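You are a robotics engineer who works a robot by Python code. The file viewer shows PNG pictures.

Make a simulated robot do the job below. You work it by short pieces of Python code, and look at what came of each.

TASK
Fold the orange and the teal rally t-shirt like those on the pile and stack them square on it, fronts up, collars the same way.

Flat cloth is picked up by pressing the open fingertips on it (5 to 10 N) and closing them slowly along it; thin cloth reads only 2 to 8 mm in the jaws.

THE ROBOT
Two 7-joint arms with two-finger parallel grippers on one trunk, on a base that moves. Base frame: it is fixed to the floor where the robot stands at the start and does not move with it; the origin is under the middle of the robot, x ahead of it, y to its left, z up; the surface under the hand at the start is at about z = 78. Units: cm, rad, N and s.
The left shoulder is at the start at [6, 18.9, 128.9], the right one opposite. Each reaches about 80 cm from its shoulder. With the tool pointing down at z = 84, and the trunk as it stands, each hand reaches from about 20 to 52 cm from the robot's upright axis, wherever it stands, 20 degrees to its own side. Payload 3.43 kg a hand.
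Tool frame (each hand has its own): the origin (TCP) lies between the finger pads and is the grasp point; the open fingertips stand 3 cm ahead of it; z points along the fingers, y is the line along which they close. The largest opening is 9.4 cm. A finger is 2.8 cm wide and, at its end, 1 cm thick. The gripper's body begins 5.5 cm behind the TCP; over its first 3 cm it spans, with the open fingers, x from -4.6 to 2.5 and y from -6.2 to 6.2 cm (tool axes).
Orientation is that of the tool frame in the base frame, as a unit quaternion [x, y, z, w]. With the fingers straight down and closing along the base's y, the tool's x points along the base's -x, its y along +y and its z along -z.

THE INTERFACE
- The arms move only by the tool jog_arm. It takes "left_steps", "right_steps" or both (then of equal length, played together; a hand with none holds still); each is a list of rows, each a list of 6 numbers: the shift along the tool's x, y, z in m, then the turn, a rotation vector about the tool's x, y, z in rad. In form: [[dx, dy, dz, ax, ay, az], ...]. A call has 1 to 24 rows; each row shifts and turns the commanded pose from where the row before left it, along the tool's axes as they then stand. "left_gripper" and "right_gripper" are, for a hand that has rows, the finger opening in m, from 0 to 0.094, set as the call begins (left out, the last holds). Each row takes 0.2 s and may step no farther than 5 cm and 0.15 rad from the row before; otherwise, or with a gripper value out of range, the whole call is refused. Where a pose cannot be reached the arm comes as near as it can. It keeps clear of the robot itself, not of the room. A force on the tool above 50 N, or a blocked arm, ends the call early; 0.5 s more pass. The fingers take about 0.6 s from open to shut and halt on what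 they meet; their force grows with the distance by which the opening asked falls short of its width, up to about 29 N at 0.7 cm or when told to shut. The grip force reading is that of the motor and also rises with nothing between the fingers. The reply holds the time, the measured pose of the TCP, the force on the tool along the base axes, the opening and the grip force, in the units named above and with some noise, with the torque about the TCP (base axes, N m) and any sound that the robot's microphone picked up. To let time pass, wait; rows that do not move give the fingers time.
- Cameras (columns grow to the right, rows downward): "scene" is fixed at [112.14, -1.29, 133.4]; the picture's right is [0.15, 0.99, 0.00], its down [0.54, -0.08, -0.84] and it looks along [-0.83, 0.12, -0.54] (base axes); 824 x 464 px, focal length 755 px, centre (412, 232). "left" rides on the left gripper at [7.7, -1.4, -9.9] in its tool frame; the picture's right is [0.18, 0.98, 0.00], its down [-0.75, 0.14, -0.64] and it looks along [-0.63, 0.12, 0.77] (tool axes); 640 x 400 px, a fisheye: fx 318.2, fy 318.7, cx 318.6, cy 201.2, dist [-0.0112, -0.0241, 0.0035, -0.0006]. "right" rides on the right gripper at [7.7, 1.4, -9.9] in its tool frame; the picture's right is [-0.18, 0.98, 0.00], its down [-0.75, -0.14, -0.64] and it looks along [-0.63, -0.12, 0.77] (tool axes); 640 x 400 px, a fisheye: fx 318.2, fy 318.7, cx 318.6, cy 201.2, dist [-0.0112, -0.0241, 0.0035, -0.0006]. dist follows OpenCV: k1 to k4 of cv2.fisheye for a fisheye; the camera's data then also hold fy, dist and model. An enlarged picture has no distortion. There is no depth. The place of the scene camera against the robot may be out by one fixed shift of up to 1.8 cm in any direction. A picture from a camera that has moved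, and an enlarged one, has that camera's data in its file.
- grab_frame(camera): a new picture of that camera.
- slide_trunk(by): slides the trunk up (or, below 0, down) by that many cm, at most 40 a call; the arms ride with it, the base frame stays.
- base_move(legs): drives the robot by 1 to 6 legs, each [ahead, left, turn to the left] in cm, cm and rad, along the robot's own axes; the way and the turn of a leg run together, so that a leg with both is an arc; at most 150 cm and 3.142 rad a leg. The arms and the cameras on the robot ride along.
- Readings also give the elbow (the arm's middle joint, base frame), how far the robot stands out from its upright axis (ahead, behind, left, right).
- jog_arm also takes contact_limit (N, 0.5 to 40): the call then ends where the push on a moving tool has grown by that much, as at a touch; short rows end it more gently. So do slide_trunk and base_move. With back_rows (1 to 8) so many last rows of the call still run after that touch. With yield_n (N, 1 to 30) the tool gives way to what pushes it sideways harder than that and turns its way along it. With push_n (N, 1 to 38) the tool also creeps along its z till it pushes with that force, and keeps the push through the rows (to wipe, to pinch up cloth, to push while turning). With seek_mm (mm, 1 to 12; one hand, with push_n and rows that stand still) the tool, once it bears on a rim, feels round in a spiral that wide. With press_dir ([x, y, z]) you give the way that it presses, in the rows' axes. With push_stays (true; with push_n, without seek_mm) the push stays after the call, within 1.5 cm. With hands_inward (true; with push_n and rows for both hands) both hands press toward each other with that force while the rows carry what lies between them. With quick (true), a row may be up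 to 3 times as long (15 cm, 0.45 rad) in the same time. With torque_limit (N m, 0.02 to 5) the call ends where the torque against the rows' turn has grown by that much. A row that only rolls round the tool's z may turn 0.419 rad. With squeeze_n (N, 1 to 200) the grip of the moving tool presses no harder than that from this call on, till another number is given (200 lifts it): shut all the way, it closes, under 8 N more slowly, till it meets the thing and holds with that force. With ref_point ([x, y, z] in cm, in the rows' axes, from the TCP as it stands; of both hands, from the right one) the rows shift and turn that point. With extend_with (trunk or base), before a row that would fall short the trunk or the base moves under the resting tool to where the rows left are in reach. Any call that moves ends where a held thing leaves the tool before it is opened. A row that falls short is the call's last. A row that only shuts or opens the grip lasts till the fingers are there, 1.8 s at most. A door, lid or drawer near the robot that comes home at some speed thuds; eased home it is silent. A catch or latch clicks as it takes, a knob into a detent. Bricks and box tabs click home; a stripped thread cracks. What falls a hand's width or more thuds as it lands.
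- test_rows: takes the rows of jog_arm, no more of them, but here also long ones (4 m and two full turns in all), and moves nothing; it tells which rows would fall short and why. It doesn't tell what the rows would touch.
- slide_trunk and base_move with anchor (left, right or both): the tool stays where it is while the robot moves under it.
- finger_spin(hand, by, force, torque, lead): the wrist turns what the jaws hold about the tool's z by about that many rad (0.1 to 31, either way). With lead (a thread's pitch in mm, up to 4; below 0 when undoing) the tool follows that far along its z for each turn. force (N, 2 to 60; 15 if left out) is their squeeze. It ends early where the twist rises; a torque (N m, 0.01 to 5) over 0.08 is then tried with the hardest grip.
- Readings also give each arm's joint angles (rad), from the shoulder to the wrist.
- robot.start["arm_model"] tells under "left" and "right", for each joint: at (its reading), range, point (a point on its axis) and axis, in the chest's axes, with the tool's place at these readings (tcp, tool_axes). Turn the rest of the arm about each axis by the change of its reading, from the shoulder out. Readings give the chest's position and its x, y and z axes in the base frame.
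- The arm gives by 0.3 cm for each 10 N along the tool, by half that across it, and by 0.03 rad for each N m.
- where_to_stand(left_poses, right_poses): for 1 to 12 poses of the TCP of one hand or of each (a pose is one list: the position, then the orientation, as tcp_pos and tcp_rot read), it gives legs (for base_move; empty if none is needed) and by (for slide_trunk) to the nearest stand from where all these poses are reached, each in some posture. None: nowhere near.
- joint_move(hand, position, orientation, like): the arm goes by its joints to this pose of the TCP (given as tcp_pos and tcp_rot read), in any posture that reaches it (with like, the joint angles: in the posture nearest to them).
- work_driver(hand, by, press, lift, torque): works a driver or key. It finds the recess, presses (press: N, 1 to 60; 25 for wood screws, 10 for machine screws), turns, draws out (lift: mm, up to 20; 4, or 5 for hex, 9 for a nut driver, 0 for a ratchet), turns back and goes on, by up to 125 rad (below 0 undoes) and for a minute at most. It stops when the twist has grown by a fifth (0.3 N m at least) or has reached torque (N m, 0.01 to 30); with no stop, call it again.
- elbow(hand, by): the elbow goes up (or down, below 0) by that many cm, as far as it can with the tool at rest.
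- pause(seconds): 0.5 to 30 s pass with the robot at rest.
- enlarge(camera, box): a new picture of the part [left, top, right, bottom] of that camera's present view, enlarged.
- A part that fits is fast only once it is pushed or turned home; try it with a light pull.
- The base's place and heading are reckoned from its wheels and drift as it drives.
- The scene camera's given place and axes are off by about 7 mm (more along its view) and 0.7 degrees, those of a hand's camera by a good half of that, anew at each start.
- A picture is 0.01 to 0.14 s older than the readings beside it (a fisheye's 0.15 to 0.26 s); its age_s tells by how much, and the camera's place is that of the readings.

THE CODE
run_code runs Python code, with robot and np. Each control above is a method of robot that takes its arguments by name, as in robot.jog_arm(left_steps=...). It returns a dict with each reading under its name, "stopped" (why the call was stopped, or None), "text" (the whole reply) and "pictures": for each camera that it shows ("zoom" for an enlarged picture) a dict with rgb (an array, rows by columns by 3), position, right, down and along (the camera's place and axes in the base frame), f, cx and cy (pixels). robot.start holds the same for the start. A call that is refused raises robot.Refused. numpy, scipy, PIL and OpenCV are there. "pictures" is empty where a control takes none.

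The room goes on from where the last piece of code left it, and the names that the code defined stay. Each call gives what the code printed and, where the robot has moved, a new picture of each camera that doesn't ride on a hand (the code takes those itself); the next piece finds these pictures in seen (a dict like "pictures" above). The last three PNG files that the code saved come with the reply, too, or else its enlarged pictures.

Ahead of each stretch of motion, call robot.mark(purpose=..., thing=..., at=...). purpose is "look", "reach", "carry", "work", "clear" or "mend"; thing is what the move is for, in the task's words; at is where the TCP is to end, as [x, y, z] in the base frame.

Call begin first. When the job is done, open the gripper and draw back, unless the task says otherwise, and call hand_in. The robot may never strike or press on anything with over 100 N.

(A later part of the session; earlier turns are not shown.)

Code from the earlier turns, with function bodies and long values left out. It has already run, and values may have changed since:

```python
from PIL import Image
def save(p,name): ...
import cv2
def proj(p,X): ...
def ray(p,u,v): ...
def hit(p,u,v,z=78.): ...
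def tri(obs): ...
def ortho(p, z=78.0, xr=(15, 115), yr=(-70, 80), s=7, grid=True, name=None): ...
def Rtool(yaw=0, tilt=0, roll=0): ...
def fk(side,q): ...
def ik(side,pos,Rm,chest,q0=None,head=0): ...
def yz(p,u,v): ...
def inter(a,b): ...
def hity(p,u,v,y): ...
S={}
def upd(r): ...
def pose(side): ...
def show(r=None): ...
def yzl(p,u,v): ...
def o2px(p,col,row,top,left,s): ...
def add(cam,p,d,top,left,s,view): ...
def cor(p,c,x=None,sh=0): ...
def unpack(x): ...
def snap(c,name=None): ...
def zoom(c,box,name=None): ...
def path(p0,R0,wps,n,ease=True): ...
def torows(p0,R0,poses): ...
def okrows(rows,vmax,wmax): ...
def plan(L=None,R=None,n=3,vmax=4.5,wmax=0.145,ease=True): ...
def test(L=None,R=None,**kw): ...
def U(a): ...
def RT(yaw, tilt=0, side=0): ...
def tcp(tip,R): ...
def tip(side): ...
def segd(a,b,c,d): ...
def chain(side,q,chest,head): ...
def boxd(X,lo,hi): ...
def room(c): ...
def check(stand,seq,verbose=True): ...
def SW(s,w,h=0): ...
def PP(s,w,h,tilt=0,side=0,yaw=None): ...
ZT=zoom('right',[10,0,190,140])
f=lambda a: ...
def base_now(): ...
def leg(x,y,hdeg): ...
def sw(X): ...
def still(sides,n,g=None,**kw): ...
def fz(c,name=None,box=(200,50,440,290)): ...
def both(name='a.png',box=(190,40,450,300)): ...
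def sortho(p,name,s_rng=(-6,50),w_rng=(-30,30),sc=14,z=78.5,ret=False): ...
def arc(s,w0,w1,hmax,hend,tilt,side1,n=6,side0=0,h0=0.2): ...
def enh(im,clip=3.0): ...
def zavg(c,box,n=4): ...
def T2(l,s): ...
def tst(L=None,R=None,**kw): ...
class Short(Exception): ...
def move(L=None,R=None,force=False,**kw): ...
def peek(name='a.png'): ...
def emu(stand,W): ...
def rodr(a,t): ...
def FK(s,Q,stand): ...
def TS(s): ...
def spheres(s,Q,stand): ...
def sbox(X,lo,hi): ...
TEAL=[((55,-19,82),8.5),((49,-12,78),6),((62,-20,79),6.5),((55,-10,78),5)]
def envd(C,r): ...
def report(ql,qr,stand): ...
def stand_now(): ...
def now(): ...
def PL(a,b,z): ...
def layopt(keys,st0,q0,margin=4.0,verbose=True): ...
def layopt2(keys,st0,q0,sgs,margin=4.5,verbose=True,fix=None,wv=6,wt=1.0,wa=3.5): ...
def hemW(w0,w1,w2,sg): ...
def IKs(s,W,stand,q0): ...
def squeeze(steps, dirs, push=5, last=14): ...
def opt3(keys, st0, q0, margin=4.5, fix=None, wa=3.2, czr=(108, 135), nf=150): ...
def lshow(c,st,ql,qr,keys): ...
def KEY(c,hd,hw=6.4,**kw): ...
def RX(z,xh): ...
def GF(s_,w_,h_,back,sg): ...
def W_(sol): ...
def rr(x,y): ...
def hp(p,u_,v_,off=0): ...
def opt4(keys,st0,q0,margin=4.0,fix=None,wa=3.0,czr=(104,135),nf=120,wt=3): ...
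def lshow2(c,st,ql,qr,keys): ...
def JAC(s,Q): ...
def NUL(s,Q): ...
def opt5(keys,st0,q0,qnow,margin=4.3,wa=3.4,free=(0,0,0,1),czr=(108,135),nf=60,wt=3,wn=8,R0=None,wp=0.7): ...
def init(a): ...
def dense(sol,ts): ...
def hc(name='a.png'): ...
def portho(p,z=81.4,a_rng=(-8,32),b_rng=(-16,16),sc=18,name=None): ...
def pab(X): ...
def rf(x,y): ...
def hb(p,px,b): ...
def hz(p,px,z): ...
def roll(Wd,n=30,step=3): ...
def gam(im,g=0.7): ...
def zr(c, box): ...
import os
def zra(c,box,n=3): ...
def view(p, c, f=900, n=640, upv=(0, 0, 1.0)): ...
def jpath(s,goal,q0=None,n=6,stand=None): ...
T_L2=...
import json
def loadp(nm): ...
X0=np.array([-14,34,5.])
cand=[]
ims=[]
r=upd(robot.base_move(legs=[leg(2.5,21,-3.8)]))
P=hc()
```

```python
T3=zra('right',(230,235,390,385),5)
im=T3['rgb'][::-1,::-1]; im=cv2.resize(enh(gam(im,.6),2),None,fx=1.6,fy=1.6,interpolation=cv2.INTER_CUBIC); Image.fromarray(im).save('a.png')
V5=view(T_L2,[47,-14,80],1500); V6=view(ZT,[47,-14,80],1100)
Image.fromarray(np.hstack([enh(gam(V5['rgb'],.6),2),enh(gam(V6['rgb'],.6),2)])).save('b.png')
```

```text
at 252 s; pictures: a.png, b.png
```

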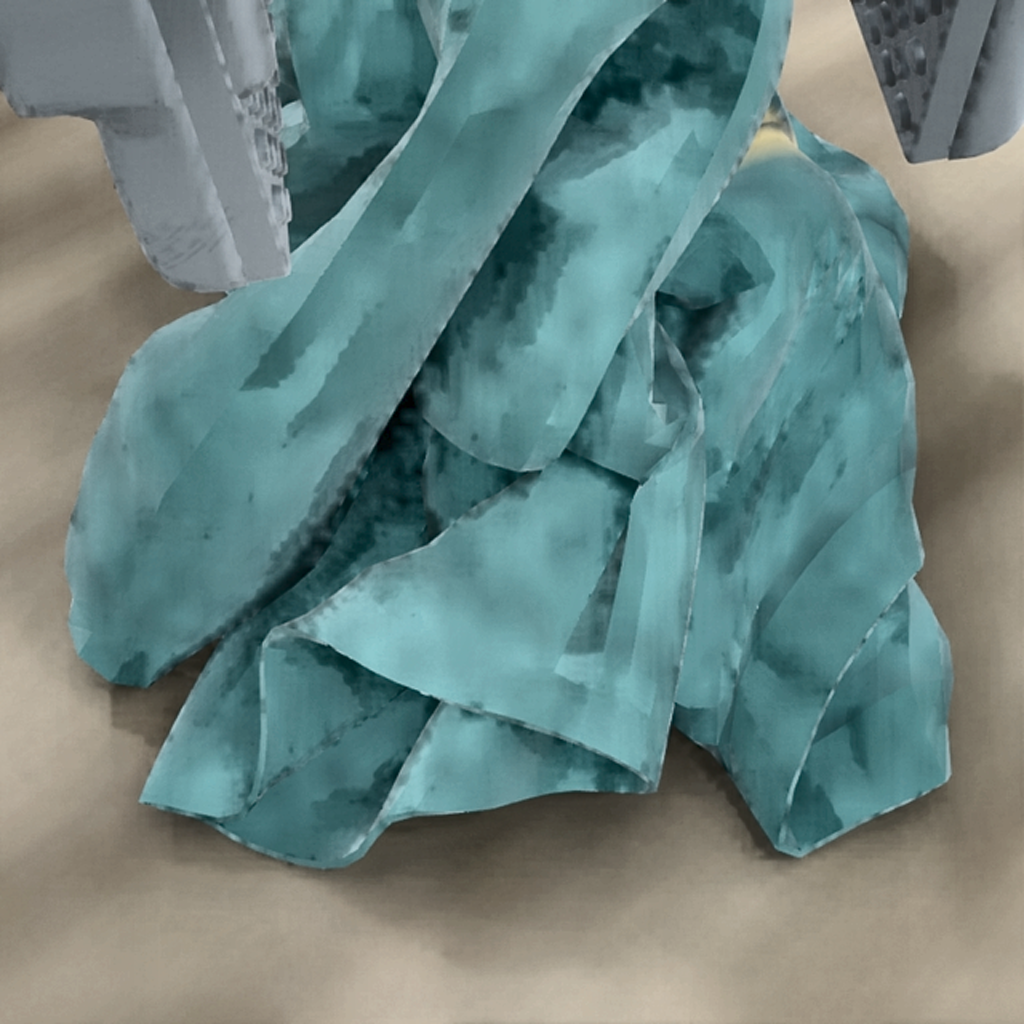

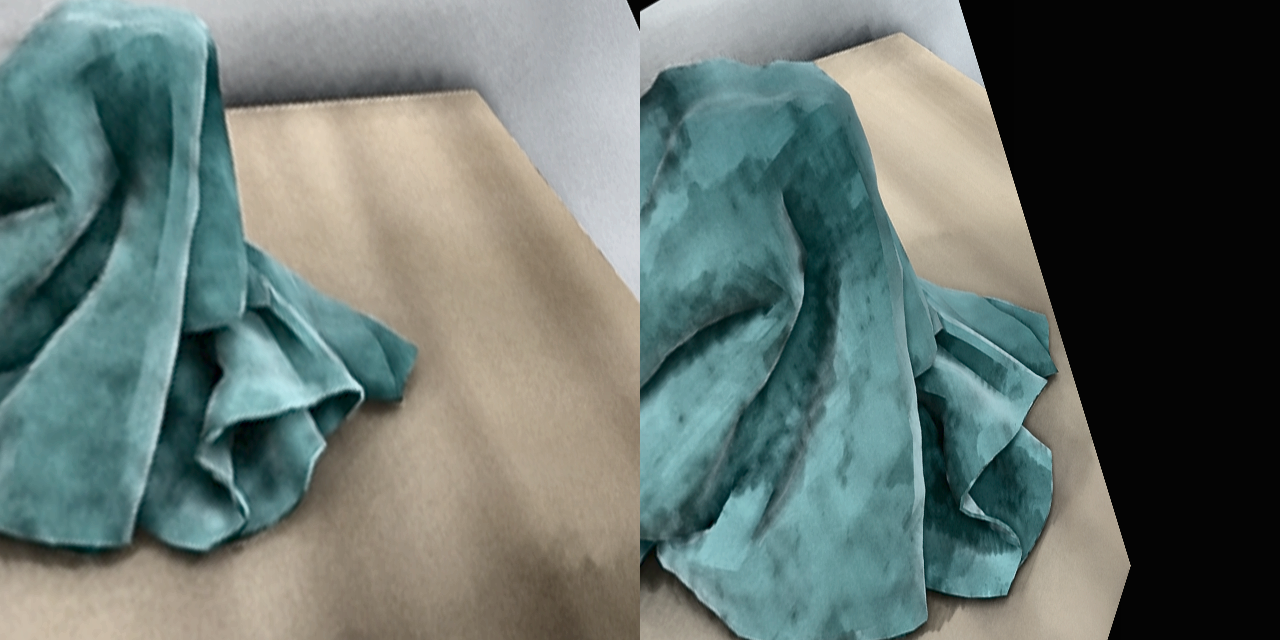

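```python
def t3(x,y): return (639-x/1.6,639-y/1.6)
pts=dict(tip=[(T3,*t3(655,790)),(V5,362,393),(V6,407,378)],
 peak=[(T3,*t3(272,638)),(V5,200,448),(V6,322,510)],
 seam2=[(T3,*t3(250,810)),(V5,243,530),(V6,380,550)],
 leftc=[(T3,*t3(140,800)),(V5,207,550),(V6,367,596)],
 seamup=[(T3,*t3(700,430)),(V5,268,305),(V6,302,315)],
 rightc=[(T3,*t3(790,853)),(V5,403,401),(V6,417,373)],
 rightc2=[(T3,*t3(950,775)),(V5,417,348),(V6,408,317)])
G={}
for k,o in pts.items():
    X,e=tri(o); G[k]=X; print(k,X.round(1),np.round(e,2))
print(hit(T3,*t3(390,820),79).round(1),hit(T3,*t3(720,750),78.5).round(1),hit(T3,*t3(675,725),78.5).round(1))
```

```text
tip [ 46.2 -10.2  79.5] [0.23 0.25 0.18]
peak [51.9 -7.3 80.1] [0.1  0.21 0.16]
seam2 [50.8 -5.9 78.4] [0.04 0.2  0.18]
leftc [52.1 -4.8 78.6] [0.07 0.12 0.06]
seamup [ 48.6 -13.4  81.5] [0.45 0.38 0.37]
rightc [ 44.7 -11.3  78.2] [0.07 0.09 0.04]
rightc2 [ 43.6 -13.5  78.8] [0.08 0.19 0.16]
[48.7 -7.1 79. ] [ 46.3 -11.6  78.5] [ 47.1 -11.4  78.5]
at 252 s; pictures: none, as the robot has not moved
```

```python
TEAL_old=list(TEAL)
Rg=Rtool(-55,22); g0=np.array([48.7,-9.6,79.6])
Wd={'right':[(tcp(g0-6*Rg.apply([0,0,1.]),Rg),Rg),(tcp(g0,Rg),Rg)]}
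TEAL[:]=[((55,-19,82),8.5)]
Q=roll(Wd,12,4); print(tst(None,Wd['right']))
# show the finger ends in the stored picture
im=np.ascontiguousarray(enh(gam(T3['rgb'],.6),2)).copy()
for sg in(-1,1):
    c=g0+Rg.apply([0,sg*2.25,0]); q=[c+Rg.apply([a,b,0]) for a,b in((-1.4,-.5),(1.4,-.5),(1.4,.5),(-1.4,.5))]
    cv2.polylines(im,[proj(T3,np.array(q)).astype(np.int32)],True,(255,0,0),2)
Image.fromarray(im[::-1,::-1]).save('a.png')
```

```text
left ikerr 0.0 [-0.49 -0.07  0.49  2.05  0.36  0.33 -0.64]
right ikerr 0.0 [ 0.05  0.26  1.17  1.2  -0.87  0.38  1.63]
L glass 10.1 table 17.8 | R teal0 7.6 shelf 10.1 |  arms 12.1
L glass 10.1 table 17.8 | R teal0 4.6 shelf 11.4 |  arms 11.6
L glass 10.1 table 17.8 | R teal0 1.9 table 8.5 |  arms 14.2
(True, 'every row is in reach')
at 252 s; pictures: scene, a.png
```

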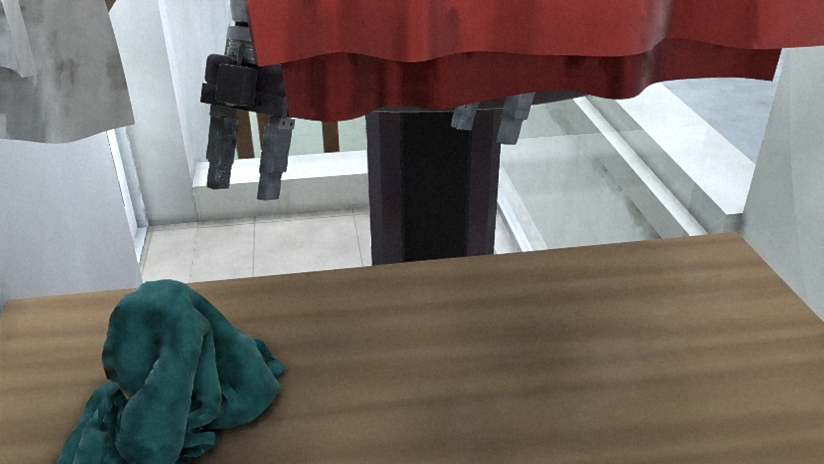

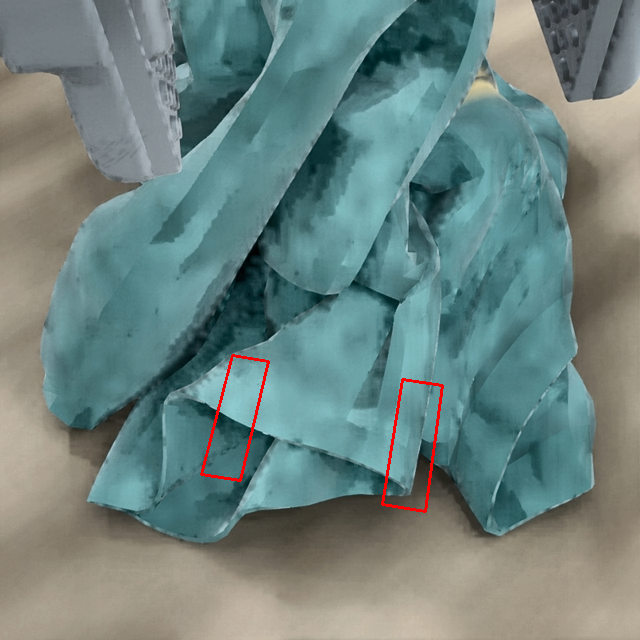

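```python
g0=np.array([49.2,-9.3,79.4])
Wd={'right':[(tcp(g0-6*Rg.apply([0,0,1.]),Rg),Rg),(tcp(g0,Rg),Rg)]}
robot.mark(purpose='reach',thing='sleeve cuff of the teal t-shirt',at=[float(a) for a in Wd['right'][-1][0]])
r=move(None,Wd['right'],gr=3.3,vmax=3.0)
r=still(['right'],7,push_n=6); print(tip('right').round(2),S['right_ft_force'])
r=still(['right'],6,g=0,push_n=6,squeeze_n=14); show(r); print(tip('right').round(2))
P=hc()
```

```text
left [ 38.9   18.96 100.09] z [ 0.25 -0.28 -0.93] y [0.76 0.64 0.01] F [-0.4, 0.4, 0.2] gap 4.99 g 0.1 elb [16.91, 35.47, 138.19] q [-0.5  -0.07  0.47  2.06  0.34  0.34 -0.61]
right [48.58 -8.37 82.1 ] z [ 0.21 -0.31 -0.93] y [ 0.82  0.57 -0.  ] F [-0.1, 0.3, 0.2] gap 3.25 g 0.1 elb [28.4, -0.22, 123.89] q [ 0.04  0.31  1.07  1.28 -0.93  0.36  1.7 ]
base [2.91, 21.44, -0.076] chest [2.92, 21.34, 108.65] t 254.2
err {'right': (array([ 0.02,  0.01, -0.08]), 0.004)}
[49.46 -9.62 78.55] [-1.3, 0.5, 5.0]
left [ 38.87  18.98 100.1 ] z [ 0.25 -0.28 -0.93] y [0.76 0.64 0.01] F [-0.4, 0.2, 0.3] gap 4.99 g 0.0 elb [17.01, 35.49, 138.2] q [-0.5  -0.07  0.47  2.05  0.34  0.34 -0.61]
right [48.87 -8.72 81.34] z [ 0.22 -0.31 -0.92] y [0.82 0.58 0.  ] F [-0.4, -0.1, 6.8] gap 0.39 g 15.6 elb [28.69, -0.4, 123.09] q [ 0.05  0.33  1.09  1.24 -0.95  0.35  1.71]
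base [2.9, 21.44, -0.076] chest [2.86, 21.39, 108.64] t 258.6
[49.54 -9.65 78.57]
at 259 s; pictures: scene, a.png
```

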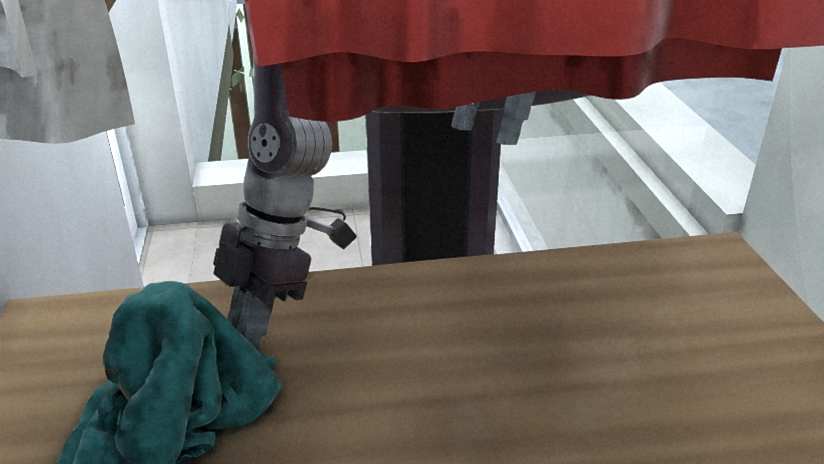

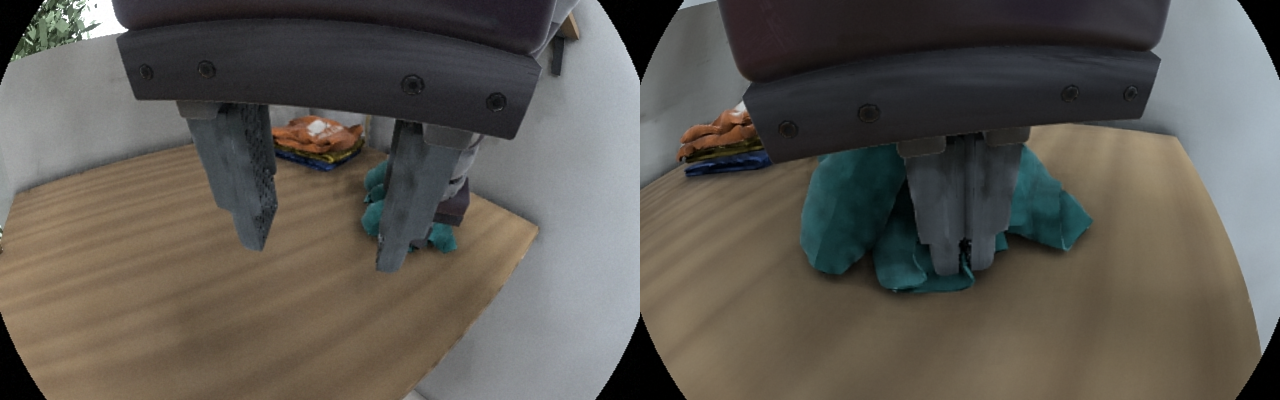

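```python
TEAL[:]=[]
Wd={'right':[(np.array([48.5,-6.5,86]),Rtool(-50,24)),(np.array([51,2,97.]),Rtool(-25,35)),(np.array([56,11,112.]),Rtool(0,52))]}
Q=roll(Wd,16,4); ok=tst(None,Wd['right']); print(ok)
if ok[0]:
    robot.mark(purpose='work',thing='teal t-shirt: hang it up to open it out',at=[56,11,142])
    r=move(None,Wd['right'],gr=0,vmax=3.0,squeeze_n=22); now()
    P=hc()
```

```text
left ikerr 0.0 [-0.49 -0.06  0.48  2.05  0.36  0.33 -0.63]
right ikerr 0.0 [-0.34 -0.16  0.74  1.56 -1.07  0.24  1.23]
L glass 10.1 table 17.8 | R shelf 13.5 table 14.6 |  arms 9.7
L glass 10.1 table 17.8 | R shelf 16.3 table 17.8 |  arms 6.0
L glass 10.1 table 17.8 | R shelf 17.1 table 17.8 |  arms 4.2
L glass 10.1 table 17.8 | R table 17.8 shelf 19.7 |  arms 3.7
(True, 'every row is in reach')
left [ 38.9   18.99 100.09] z [ 0.25 -0.28 -0.93] y [0.76 0.64 0.01] F [-0.4, 0.2, 0.3] gap 4.99 g 0.0 elb [16.8, 35.51, 138.02] q [-0.5  -0.12  0.56  2.    0.33  0.35 -0.6 ]
right [ 56.22  10.93 111.79] z [ 0.79 -0.   -0.62] y [0. 1. 0.] F [0.0, 0.8, -0.4] gap 0.34 g 28.7 elb [16.4, 4.61, 136.99] q [-0.33 -0.12  0.67  1.61 -1.14  0.23  1.3 ]
base [2.91, 21.44, -0.076] chest [2.9, 21.35, 108.97] t 262.6
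err {'right': (array([ 0.22, -0.07, -0.21]), 0.007)}
L glass 10.1 table 17.8 | R table 17.8 shelf 19.5 |  arms 3.7
at 263 s; pictures: scene, a.png
```

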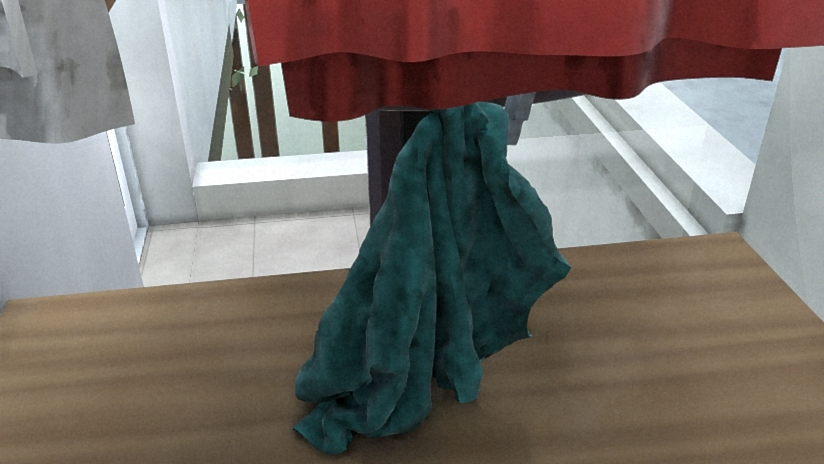

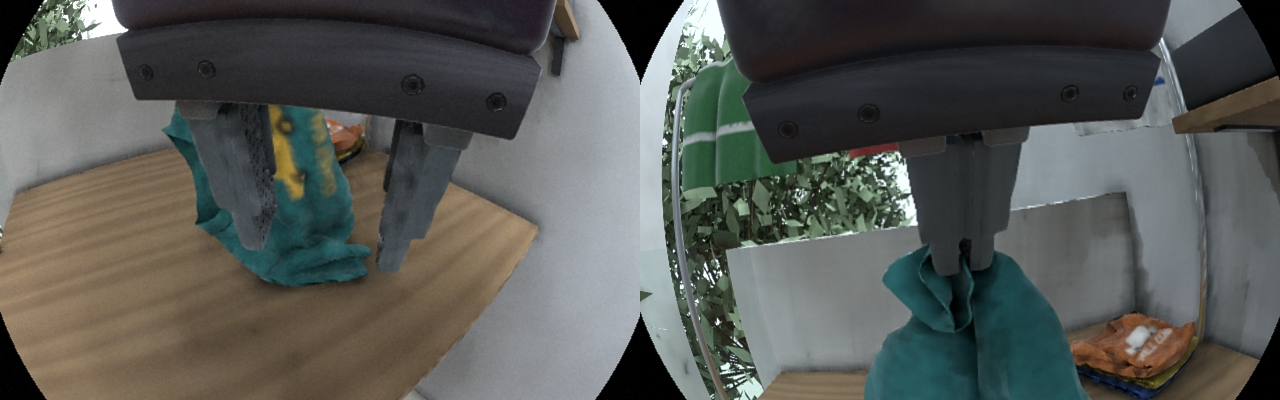

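```python
Zs=zavg('scene',(250,90,620,464),4); Image.fromarray(cv2.resize(enh(gam(Zs['rgb'],.55),2)[:,150:680],None,fx=2,fy=2,interpolation=cv2.INTER_CUBIC)).save('s.png')
ZL=zra('left',(150,90,400,310)); ZR=zra('right',(200,220,480,400))
Image.fromarray(np.hstack([enh(gam(ZL['rgb'][::-1,::-1],.6),2),enh(gam(ZR['rgb'][::-1,::-1],.6),2)])).save('a.png')
```

```text
at 264 s; pictures: s.png, a.png
```

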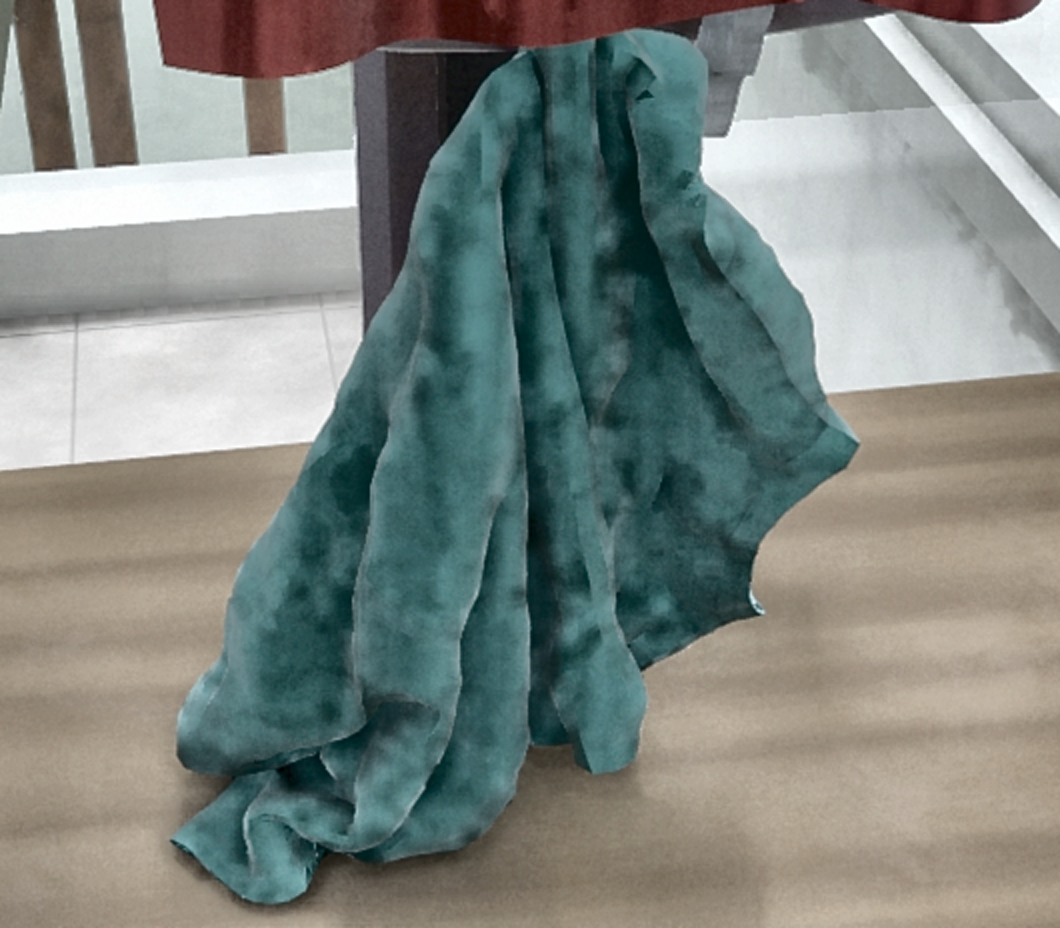

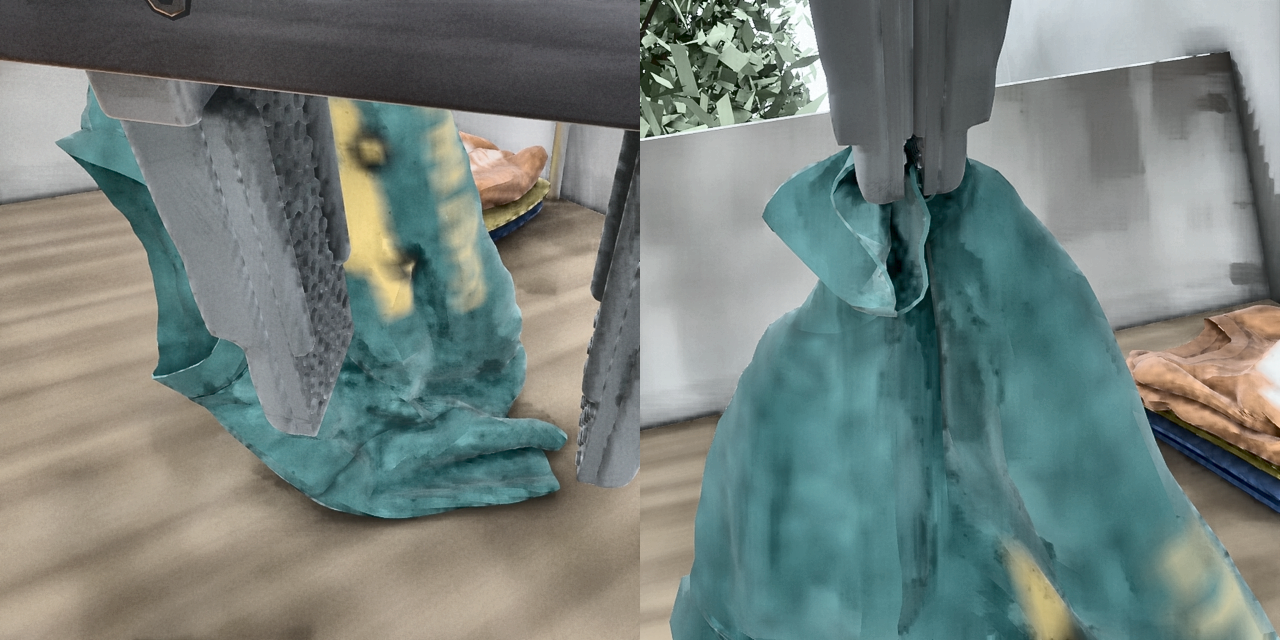

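```python
robot.mark(purpose='work',thing='teal t-shirt: hang it up to open it out',at=[56,11,141])
r=upd(robot.slide_trunk(by=29)); show(r); now()
P=hc()
```

```text
left [ 38.96  19.05 129.06] z [ 0.24 -0.28 -0.93] y [0.77 0.64 0.  ] F [-0.3, 0.3, 0.2] gap 4.99 g 0.0 elb [17.09, 35.41, 167.31] q [-0.49 -0.05  0.44  2.08  0.34  0.33 -0.62]
right [ 56.26  10.86 140.67] z [ 0.78 -0.   -0.62] y [0.01 1.   0.  ] F [0.0, 0.9, -0.7] gap 0.34 g 28.8 elb [16.5, 4.6, 166.1] q [-0.33 -0.09  0.59  1.66 -1.17  0.23  1.33]
base [2.91, 21.44, -0.076] chest [2.93, 21.37, 137.6] t 267.6
L glass 10.1 table 17.8 | R table 17.8 shelf 19.5 |  arms 3.7
at 268 s; pictures: scene, a.png
```

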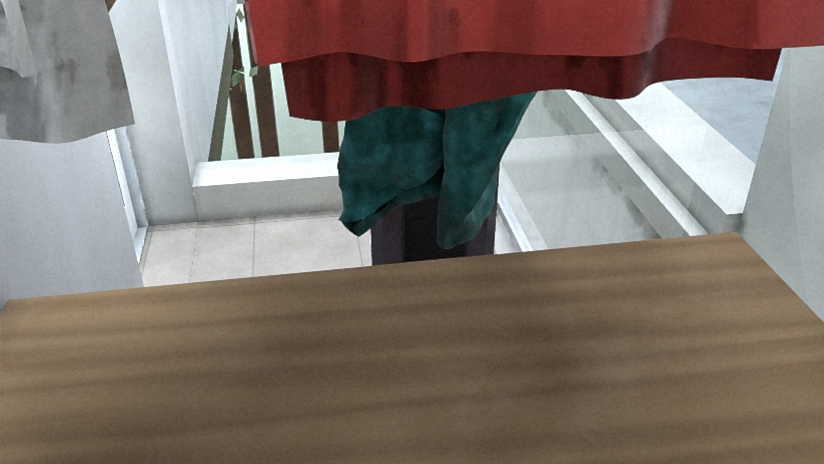

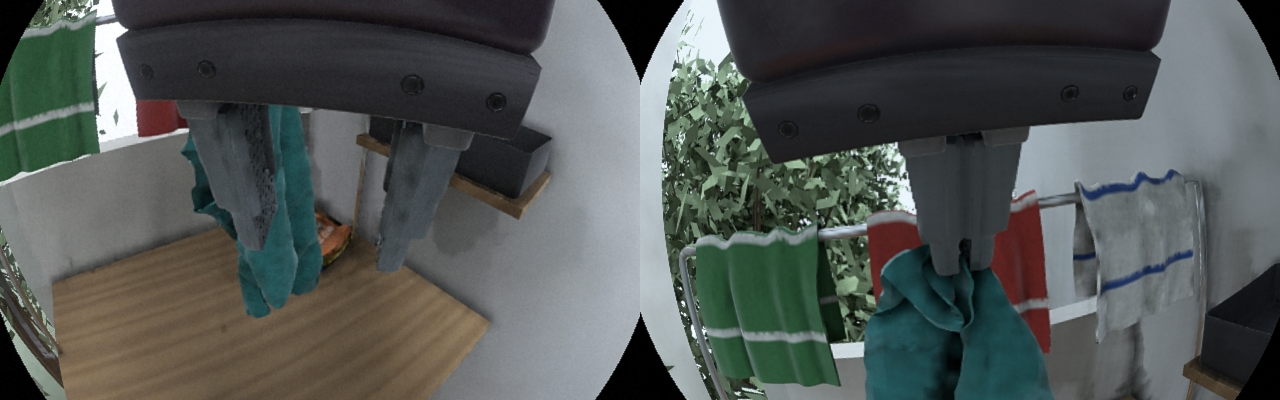

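```python
Zs=zavg('scene',(300,80,560,260),4); Image.fromarray(enh(gam(Zs['rgb'],.5),2)).save('s.png')
ZL=zra('left',(160,100,390,330)); ZR=zra('right',(230,290,420,400))
Image.fromarray(np.hstack([enh(gam(ZL['rgb'][::-1,::-1],.6),2),enh(gam(ZR['rgb'][::-1,::-1],.6),2)])).save('a.png')
```

```text
at 268 s; pictures: s.png, a.png
```

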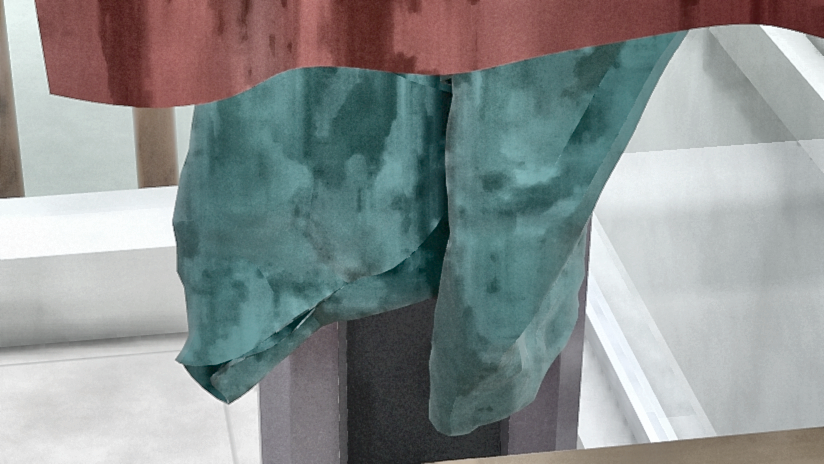

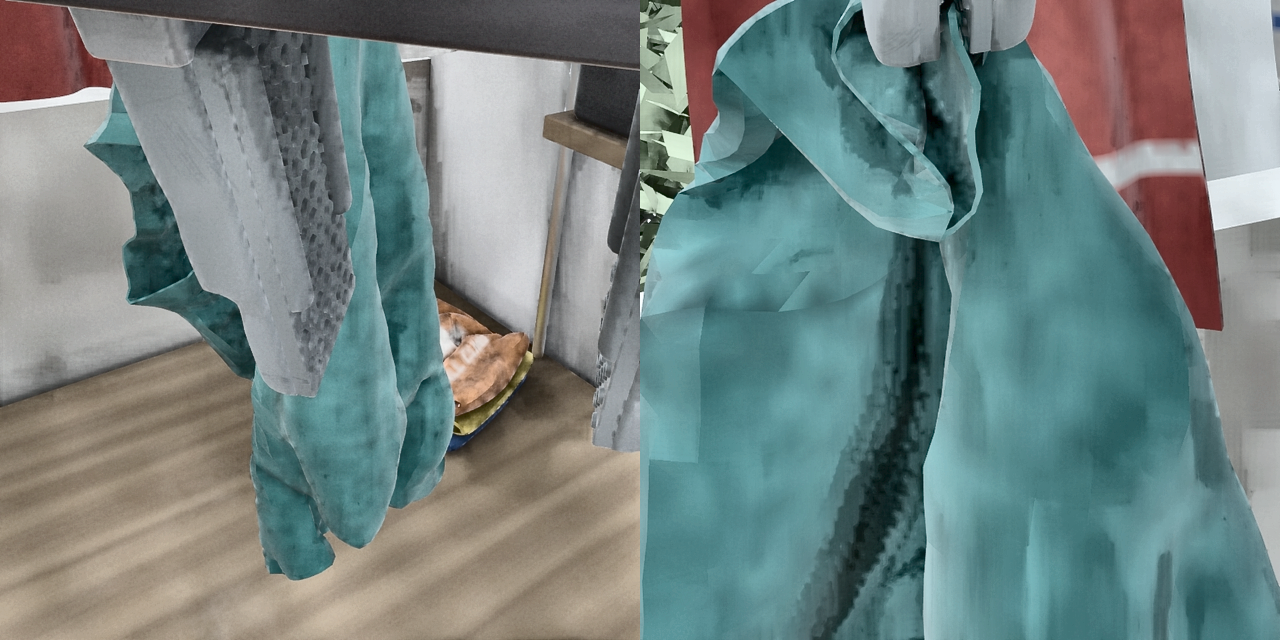

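```python
def epi(pa,px,pb,zs):
    return [(round(z),hit(pa,*px,z).round(1),(np.array([639,639])-proj(pb,hit(pa,*px,z)[None])[0]).round()) for z in zs]
for nm,px in dict(hem=(228,403),hem2=(177,358),hemup=(440,220),slv=(440,435),slv2=(540,398)).items(): print(nm,epi(Zs,px,ZL,np.arange(88,104,2.)))
print(tip('right'))
```

```text
hem [(88, array([42.3,  3.7, 88. ]), array([585., 796.])), (90, array([45.4,  3.5, 90. ]), array([552., 730.])), (92, array([48.5,  3.3, 92. ]), array([522., 668.])), (94, array([51.6,  3.1, 94. ]), array([492., 609.])), (96, array([54.7,  2.9, 96. ]), array([464., 552.])), (98, array([57.8,  2.7, 98. ]), array([438., 498.])), (100, array([ 60.9,   2.5, 100. ]), array([413., 447.])), (102, array([ 64. ,   2.3, 102. ]), array([389., 398.]))]
hem2 [(88, array([38.2,  1.8, 88. ]), array([662., 836.])), (90, array([41.5,  1.7, 90. ]), array([623., 765.])), (92, array([44.8,  1.6, 92. ]), array([586., 698.])), (94, array([48.1,  1.5, 94. ]), array([551., 635.])), (96, array([51.4,  1.3, 96. ]), array([518., 575.])), (98, array([54.7,  1.2, 98. ]), array([487., 518.])), (100, array([ 58. ,   1.1, 100. ]), array([457., 464.])), (102, array([ 61.2,   1. , 102. ]), array([429., 413.]))]
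hemup [(88, array([27.3, 15.8, 88. ]), array([ 675., 1395.])), (90, array([31.1, 15.1, 90. ]), array([ 614., 1226.])), (92, array([34.9, 14.3, 92. ]), array([ 561., 1079.])), (94, array([38.6, 13.6, 94. ]), array([515., 950.])), (96, array([42.4, 12.8, 96. ]), array([473., 835.])), (98, array([46.2, 12.1, 98. ]), array([436., 732.])), (100, array([ 50. ,  11.3, 100. ]), array([403., 640.])), (102, array([ 53.7,  10.6, 102. ]), array([373., 557.]))]
slv [(88, array([46.3, 12.2, 88. ]), array([426., 839.])), (90, array([49.2, 11.6, 90. ]), array([403., 767.])), (92, array([52.1, 11. , 92. ]), array([382., 698.])), (94, array([55.1, 10.4, 94. ]), array([362., 634.])), (96, array([58. ,  9.8, 96. ]), array([343., 573.])), (98, array([60.9,  9.3, 98. ]), array([325., 516.])), (100, array([ 63.8,   8.7, 100. ]), array([309., 461.])), (102, array([ 66.8,   8.1, 102. ]), array([292., 410.]))]
slv2 [(88, array([44.2, 16.9, 88. ]), array([375., 946.])), (90, array([47.2, 16.1, 90. ]), array([354., 857.])), (92, array([50.2, 15.3, 92. ]), array([335., 775.])), (94, array([53.3, 14.5, 94. ]), array([317., 699.])), (96, array([56.3, 13.7, 96. ]), array([301., 628.])), (98, array([59.3, 12.9, 98. ]), array([285., 562.])), (100, array([ 62.3,  12.2, 100. ]), array([271., 500.])), (102, array([ 65.4,  11.4, 102. ]), array([257., 442.]))]
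[ 58.61413634  10.84953717 138.81044827]
at 268 s; pictures: none, as the robot has not moved
```

```python
def ZD(hd,tilt): return U(hd)*np.sin(np.radians(tilt))+np.array([0,0,-np.cos(np.radians(tilt))])
Rr=RX(ZD(8,42),U(60))
Wd={'right':[(tcp([60,13.5,139.5],RX(ZD(4,46),U(120))),RX(ZD(4,46),U(120))),(tcp([61,16,140],Rr),Rr)],
    'left':[(np.array([39.5,25,117.]),Rtool(-40,40)),(np.array([41,27.5,103.]),Rtool(-30,62))]}
Q=roll(Wd,24,4); print(Q['right'][::4].round(2)); print(Q['left'][::4].round(2)); ok=tst(Wd['left'],Wd['right'],wmax=0.11); print(ok)
```

```text
left ikerr 7.1 [-0.06  0.34  1.64  1.21  2.62  0.94 -2.98]
right ikerr 0.0 [-0.37  0.12  0.47  1.39 -0.25  0.45  2.45]
L glass 9.6 table 17.8 | R table 17.8 shelf 20.4 |  arms 7.5
L glass 10.0 table 17.8 | R table 17.8 line 20.8 |  arms 13.2
L glass 10.1 table 17.8 | R table 17.8 line 20.3 |  arms 19.5
L glass 10.1 table 17.8 | R table 17.8 line 19.9 |  arms 21.4
L glass 10.1 table 17.8 | R table 17.8 line 19.5 |  arms 21.6
L glass 10.1 table 17.8 | R table 17.8 line 19.0 |  arms 22.3
[[-0.34 -0.07  0.6   1.64 -1.13  0.23  1.38]
 [-0.34 -0.02  0.55  1.62 -0.92  0.26  1.51]
 [-0.35  0.01  0.51  1.59 -0.72  0.29  1.65]
 [-0.35  0.04  0.5   1.55 -0.56  0.31  1.82]
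 [-0.36  0.07  0.49  1.49 -0.43  0.36  2.03]
 [-0.36  0.1   0.48  1.43 -0.32  0.41  2.26]]
[[-0.46 -0.09  0.54  2.06  0.49  0.27 -0.77]
 [-0.38 -0.29  0.96  1.96  1.43  0.17 -1.75]
 [-0.29 -0.29  1.16  1.94  2.44  0.34 -2.79]
 [-0.21 -0.29  1.44  1.8   2.61  0.56 -2.98]
 [-0.12 -0.18  1.64  1.59  2.58  0.75 -2.98]
 [-0.06  0.15  1.64  1.39  2.59  0.94 -2.98]]
(False, 'left hand would fall short: row 14, 16, 17, 18, 19, 20, 21, 22, 24 (row 14: joint 2, 7 at its end (1 is at the shoulder); short by 0.8 cm and 0.035 rad; another posture of the arm reaches the last pose; with extend_with the robot looks for a place from which the rows are in reach)')
at 268 s; pictures: scene
```

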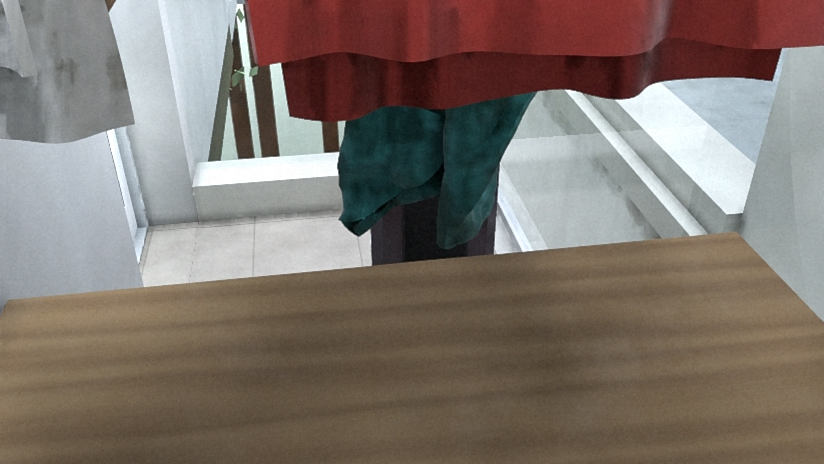

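```python
Wd['left']=jpath('left',(np.array([41,27.5,103.]),Rtool(-30,62)),[-0.45,0.8,0.4,2.2,0,-1.2,0],n=8)
print([w[0].round(0) for w in Wd['left']])
Q=roll(Wd,40,8); print(Q['left'][::4].round(2)); ok=tst(Wd['left'],Wd['right'],wmax=0.11); print(ok)
```

```text
left goal q [-0.14  1.2   0.64  1.95 -0.28 -1.7  -0.19] 0.0 0.0
[array([ 43.,  20., 125.]), array([ 46.,  22., 121.]), array([ 48.,  23., 117.]), array([ 49.,  25., 113.]), array([ 48.,  25., 109.]), array([ 47.,  26., 106.]), array([ 44.,  27., 104.]), array([ 41.,  28., 103.])]
left ikerr 0.0 [-0.14  0.81  1.24  1.53 -0.28 -1.5  -0.13]
right ikerr 0.0 [-0.37  0.12  0.47  1.39 -0.25  0.45  2.45]
L glass 10.1 table 17.8 | R table 17.8 shelf 20.6 |  arms 4.9
L glass 10.1 table 17.8 | R table 17.8 line 20.6 |  arms 8.2
L glass 10.1 table 17.8 | R table 17.8 line 20.1 |  arms 12.6
L glass 10.1 table 17.8 | R table 17.8 line 19.5 |  arms 13.7
L glass 10.1 table 17.8 | R table 17.8 line 19.0 |  arms 18.3
[[-0.48 -0.03  0.46  2.06  0.36  0.29 -0.65]
 [-0.46  0.05  0.49  2.04  0.31  0.15 -0.6 ]
 [-0.43  0.11  0.54  2.01  0.26  0.01 -0.57]
 [-0.41  0.17  0.63  1.95  0.23 -0.14 -0.56]
 [-0.37  0.24  0.71  1.9   0.14 -0.3  -0.48]
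 [-0.34  0.32  0.8   1.84  0.07 -0.48 -0.43]
 [-0.3   0.42  0.88  1.78 -0.01 -0.68 -0.38]
 [-0.25  0.53  0.98  1.71 -0.09 -0.9  -0.31]
 [-0.21  0.64  1.08  1.64 -0.17 -1.14 -0.25]
 [-0.17  0.74  1.18  1.58 -0.24 -1.35 -0.18]]
(True, 'every row is in reach')
at 268 s; pictures: scene
```

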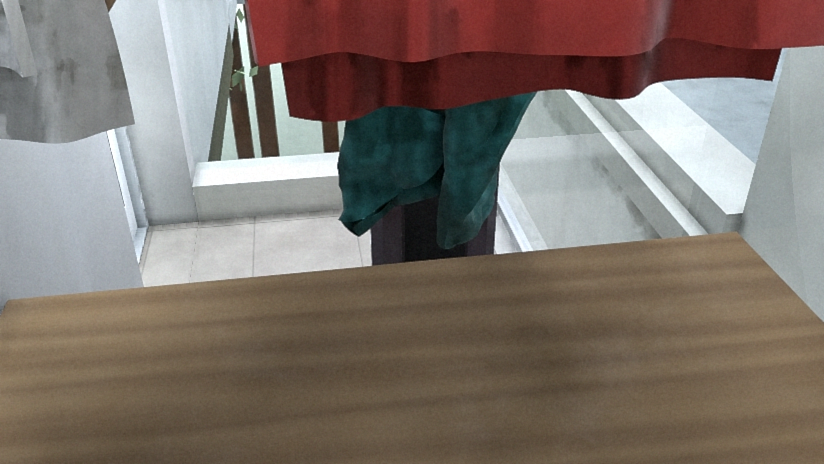

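```python
p0=pose('left')[0]; pe=Wd['left'][-1][0]; L_=Wd['left']
Wl=[(0.45*w[0]+0.55*(p0+(pe-p0)*(i+1)/8),w[1]) for i,w in enumerate(L_)]
Wd2={'left':Wl,'right':Wd['right']}
Q=roll(Wd2,40,20); print(Q['left'][::5].round(2)); ok=tst(Wd2['left'],Wd2['right'],wmax=0.11); print(ok)
if ok[0] and abs(Q['left'][:,4]).max()<1.2:
    robot.mark(purpose='reach',thing='hem corner of the teal t-shirt',at=[52,21,100])
    r=move(Wd2['left'],Wd2['right'],wmax=0.11,gl=6); now()
    robot.pause(seconds=1.0)
    P=hc()
```

```text
left ikerr 8.8 [-0.5   0.31  1.64  1.26 -2.84  0.94  2.98]
right ikerr 0.0 [-0.37  0.12  0.47  1.39 -0.25  0.45  2.45]
L glass 9.5 table 17.8 | R table 17.8 line 20.3 |  arms 16.1
L glass 10.1 table 17.8 | R table 17.8 line 19.0 |  arms 17.9
[[-0.49 -0.04  0.46  2.07  0.36  0.28 -0.63]
 [-0.49  0.02  0.53  2.09 -0.06  0.06 -0.2 ]
 [-0.48 -0.29  1.17  1.71 -1.08  0.08  0.82]
 [-0.46 -0.29  1.35  1.63 -2.55  0.18  2.28]
 [-0.43 -0.29  1.57  1.5  -2.84  0.34  2.56]
 [-0.45 -0.15  1.64  1.44 -2.84  0.58  2.64]
 [-0.49  0.11  1.64  1.39 -2.84  0.88  2.79]
 [-0.51  0.25  1.64  1.31 -2.84  0.94  2.92]]
(True, 'every row is in reach')
at 268 s; pictures: scene
```

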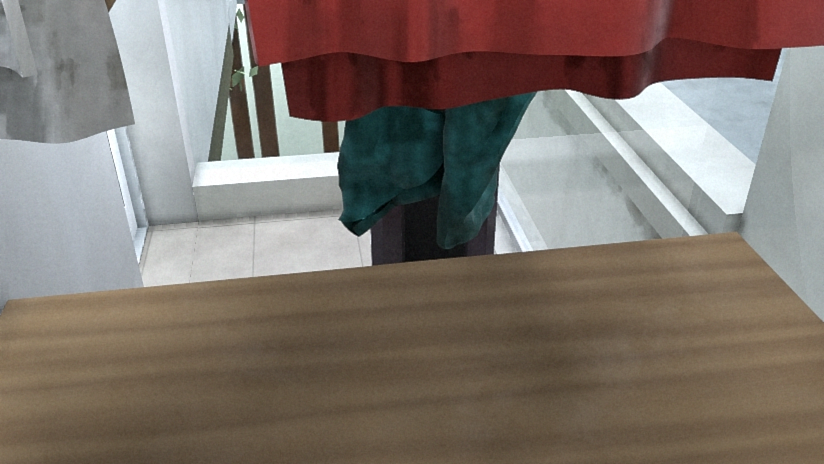

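```python
Wl=L_[:2]+[(np.array([46.5,23.8,116]),L_[2][1]),(np.array([45,26,109.5]),L_[4][1]),L_[-1]]
Wd2={'left':Wl,'right':Wd['right']}
Q=roll(Wd2,40,20); print(Q['left'][::5].round(2)); ok=tst(Wd2['left'],Wd2['right'],wmax=0.11); print(ok)
if ok[0] and abs(Q['left'][:,4]).max()<1.2:
    robot.mark(purpose='reach',thing='hem corner of the teal t-shirt',at=[52,21,100])
    r=move(Wd2['left'],Wd2['right'],wmax=0.11,gl=6); now()
    P=hc()
```

```text
left ikerr 0.0 [-0.14  0.79  1.28  1.5  -0.28 -1.49 -0.13]
right ikerr 0.0 [-0.37  0.12  0.47  1.39 -0.25  0.45  2.45]
L glass 10.1 table 17.8 | R table 17.8 line 20.3 |  arms 11.6
L glass 10.1 table 17.8 | R table 17.8 line 19.0 |  arms 18.6
[[-0.48 -0.03  0.46  2.06  0.36  0.29 -0.65]
 [-0.45  0.07  0.49  2.04  0.29  0.12 -0.58]
 [-0.42  0.13  0.59  1.97  0.25 -0.04 -0.57]
 [-0.39  0.19  0.71  1.93  0.17 -0.25 -0.5 ]
 [-0.36  0.27  0.83  1.9   0.08 -0.5  -0.43]
 [-0.31  0.37  0.97  1.84 -0.01 -0.8  -0.36]
 [-0.25  0.5   1.1   1.75 -0.11 -1.07 -0.27]
 [-0.18  0.65  1.21  1.62 -0.22 -1.31 -0.19]]
(True, 'every row is in reach')
left [ 41.07  27.28 103.01] z [ 0.77 -0.44 -0.47] y [0.5  0.87 0.01] F [-0.6, 0.9, 0.3] gap 5.98 g 0.0 elb [35.91, 33.7, 138.02] q [-0.16  0.98  0.98  1.72 -0.25 -1.61 -0.16]
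right [ 59.07  15.71 142.25] z [ 0.66  0.09 -0.74] y [ 0.71 -0.4   0.58] F [0.0, 0.7, -0.5] gap 0.31 g 29.6 elb [19.99, 6.0, 165.09] q [-0.37  0.06  0.58  1.33 -0.24  0.46  2.43]
base [2.91, 21.44, -0.076] chest [3.01, 21.37, 138.06] t 274.3
err {'left': (array([ 0.07, -0.22,  0.01]), 0.007), 'right': (array([ 0.06, -0.01,  0.02]), 0.007)}
L glass 10.1 table 17.8 | R table 17.8 line 19.1 |  arms 16.3
at 275 s; pictures: scene, a.png
```

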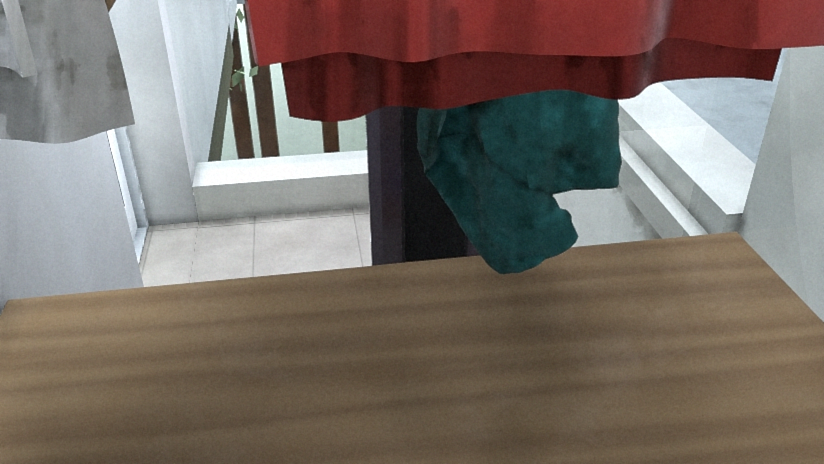

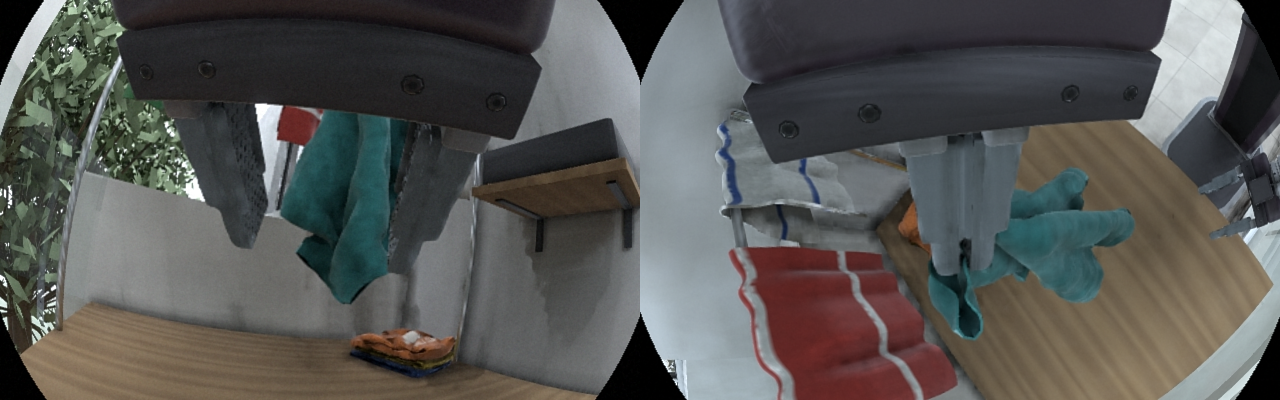

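```python
Zs=zavg('scene',(390,80,660,290),4); Image.fromarray(enh(gam(Zs['rgb'],.5),2)).save('s.png')
ZL=zra('left',(240,105,440,315)); ZR=zra('right',(330,150,510,320))
Image.fromarray(np.hstack([enh(gam(ZL['rgb'][::-1,::-1],.6),2),enh(gam(ZR['rgb'][::-1,::-1],.6),2)])).save('a.png')
```

```text
at 276 s; pictures: s.png, a.png
```

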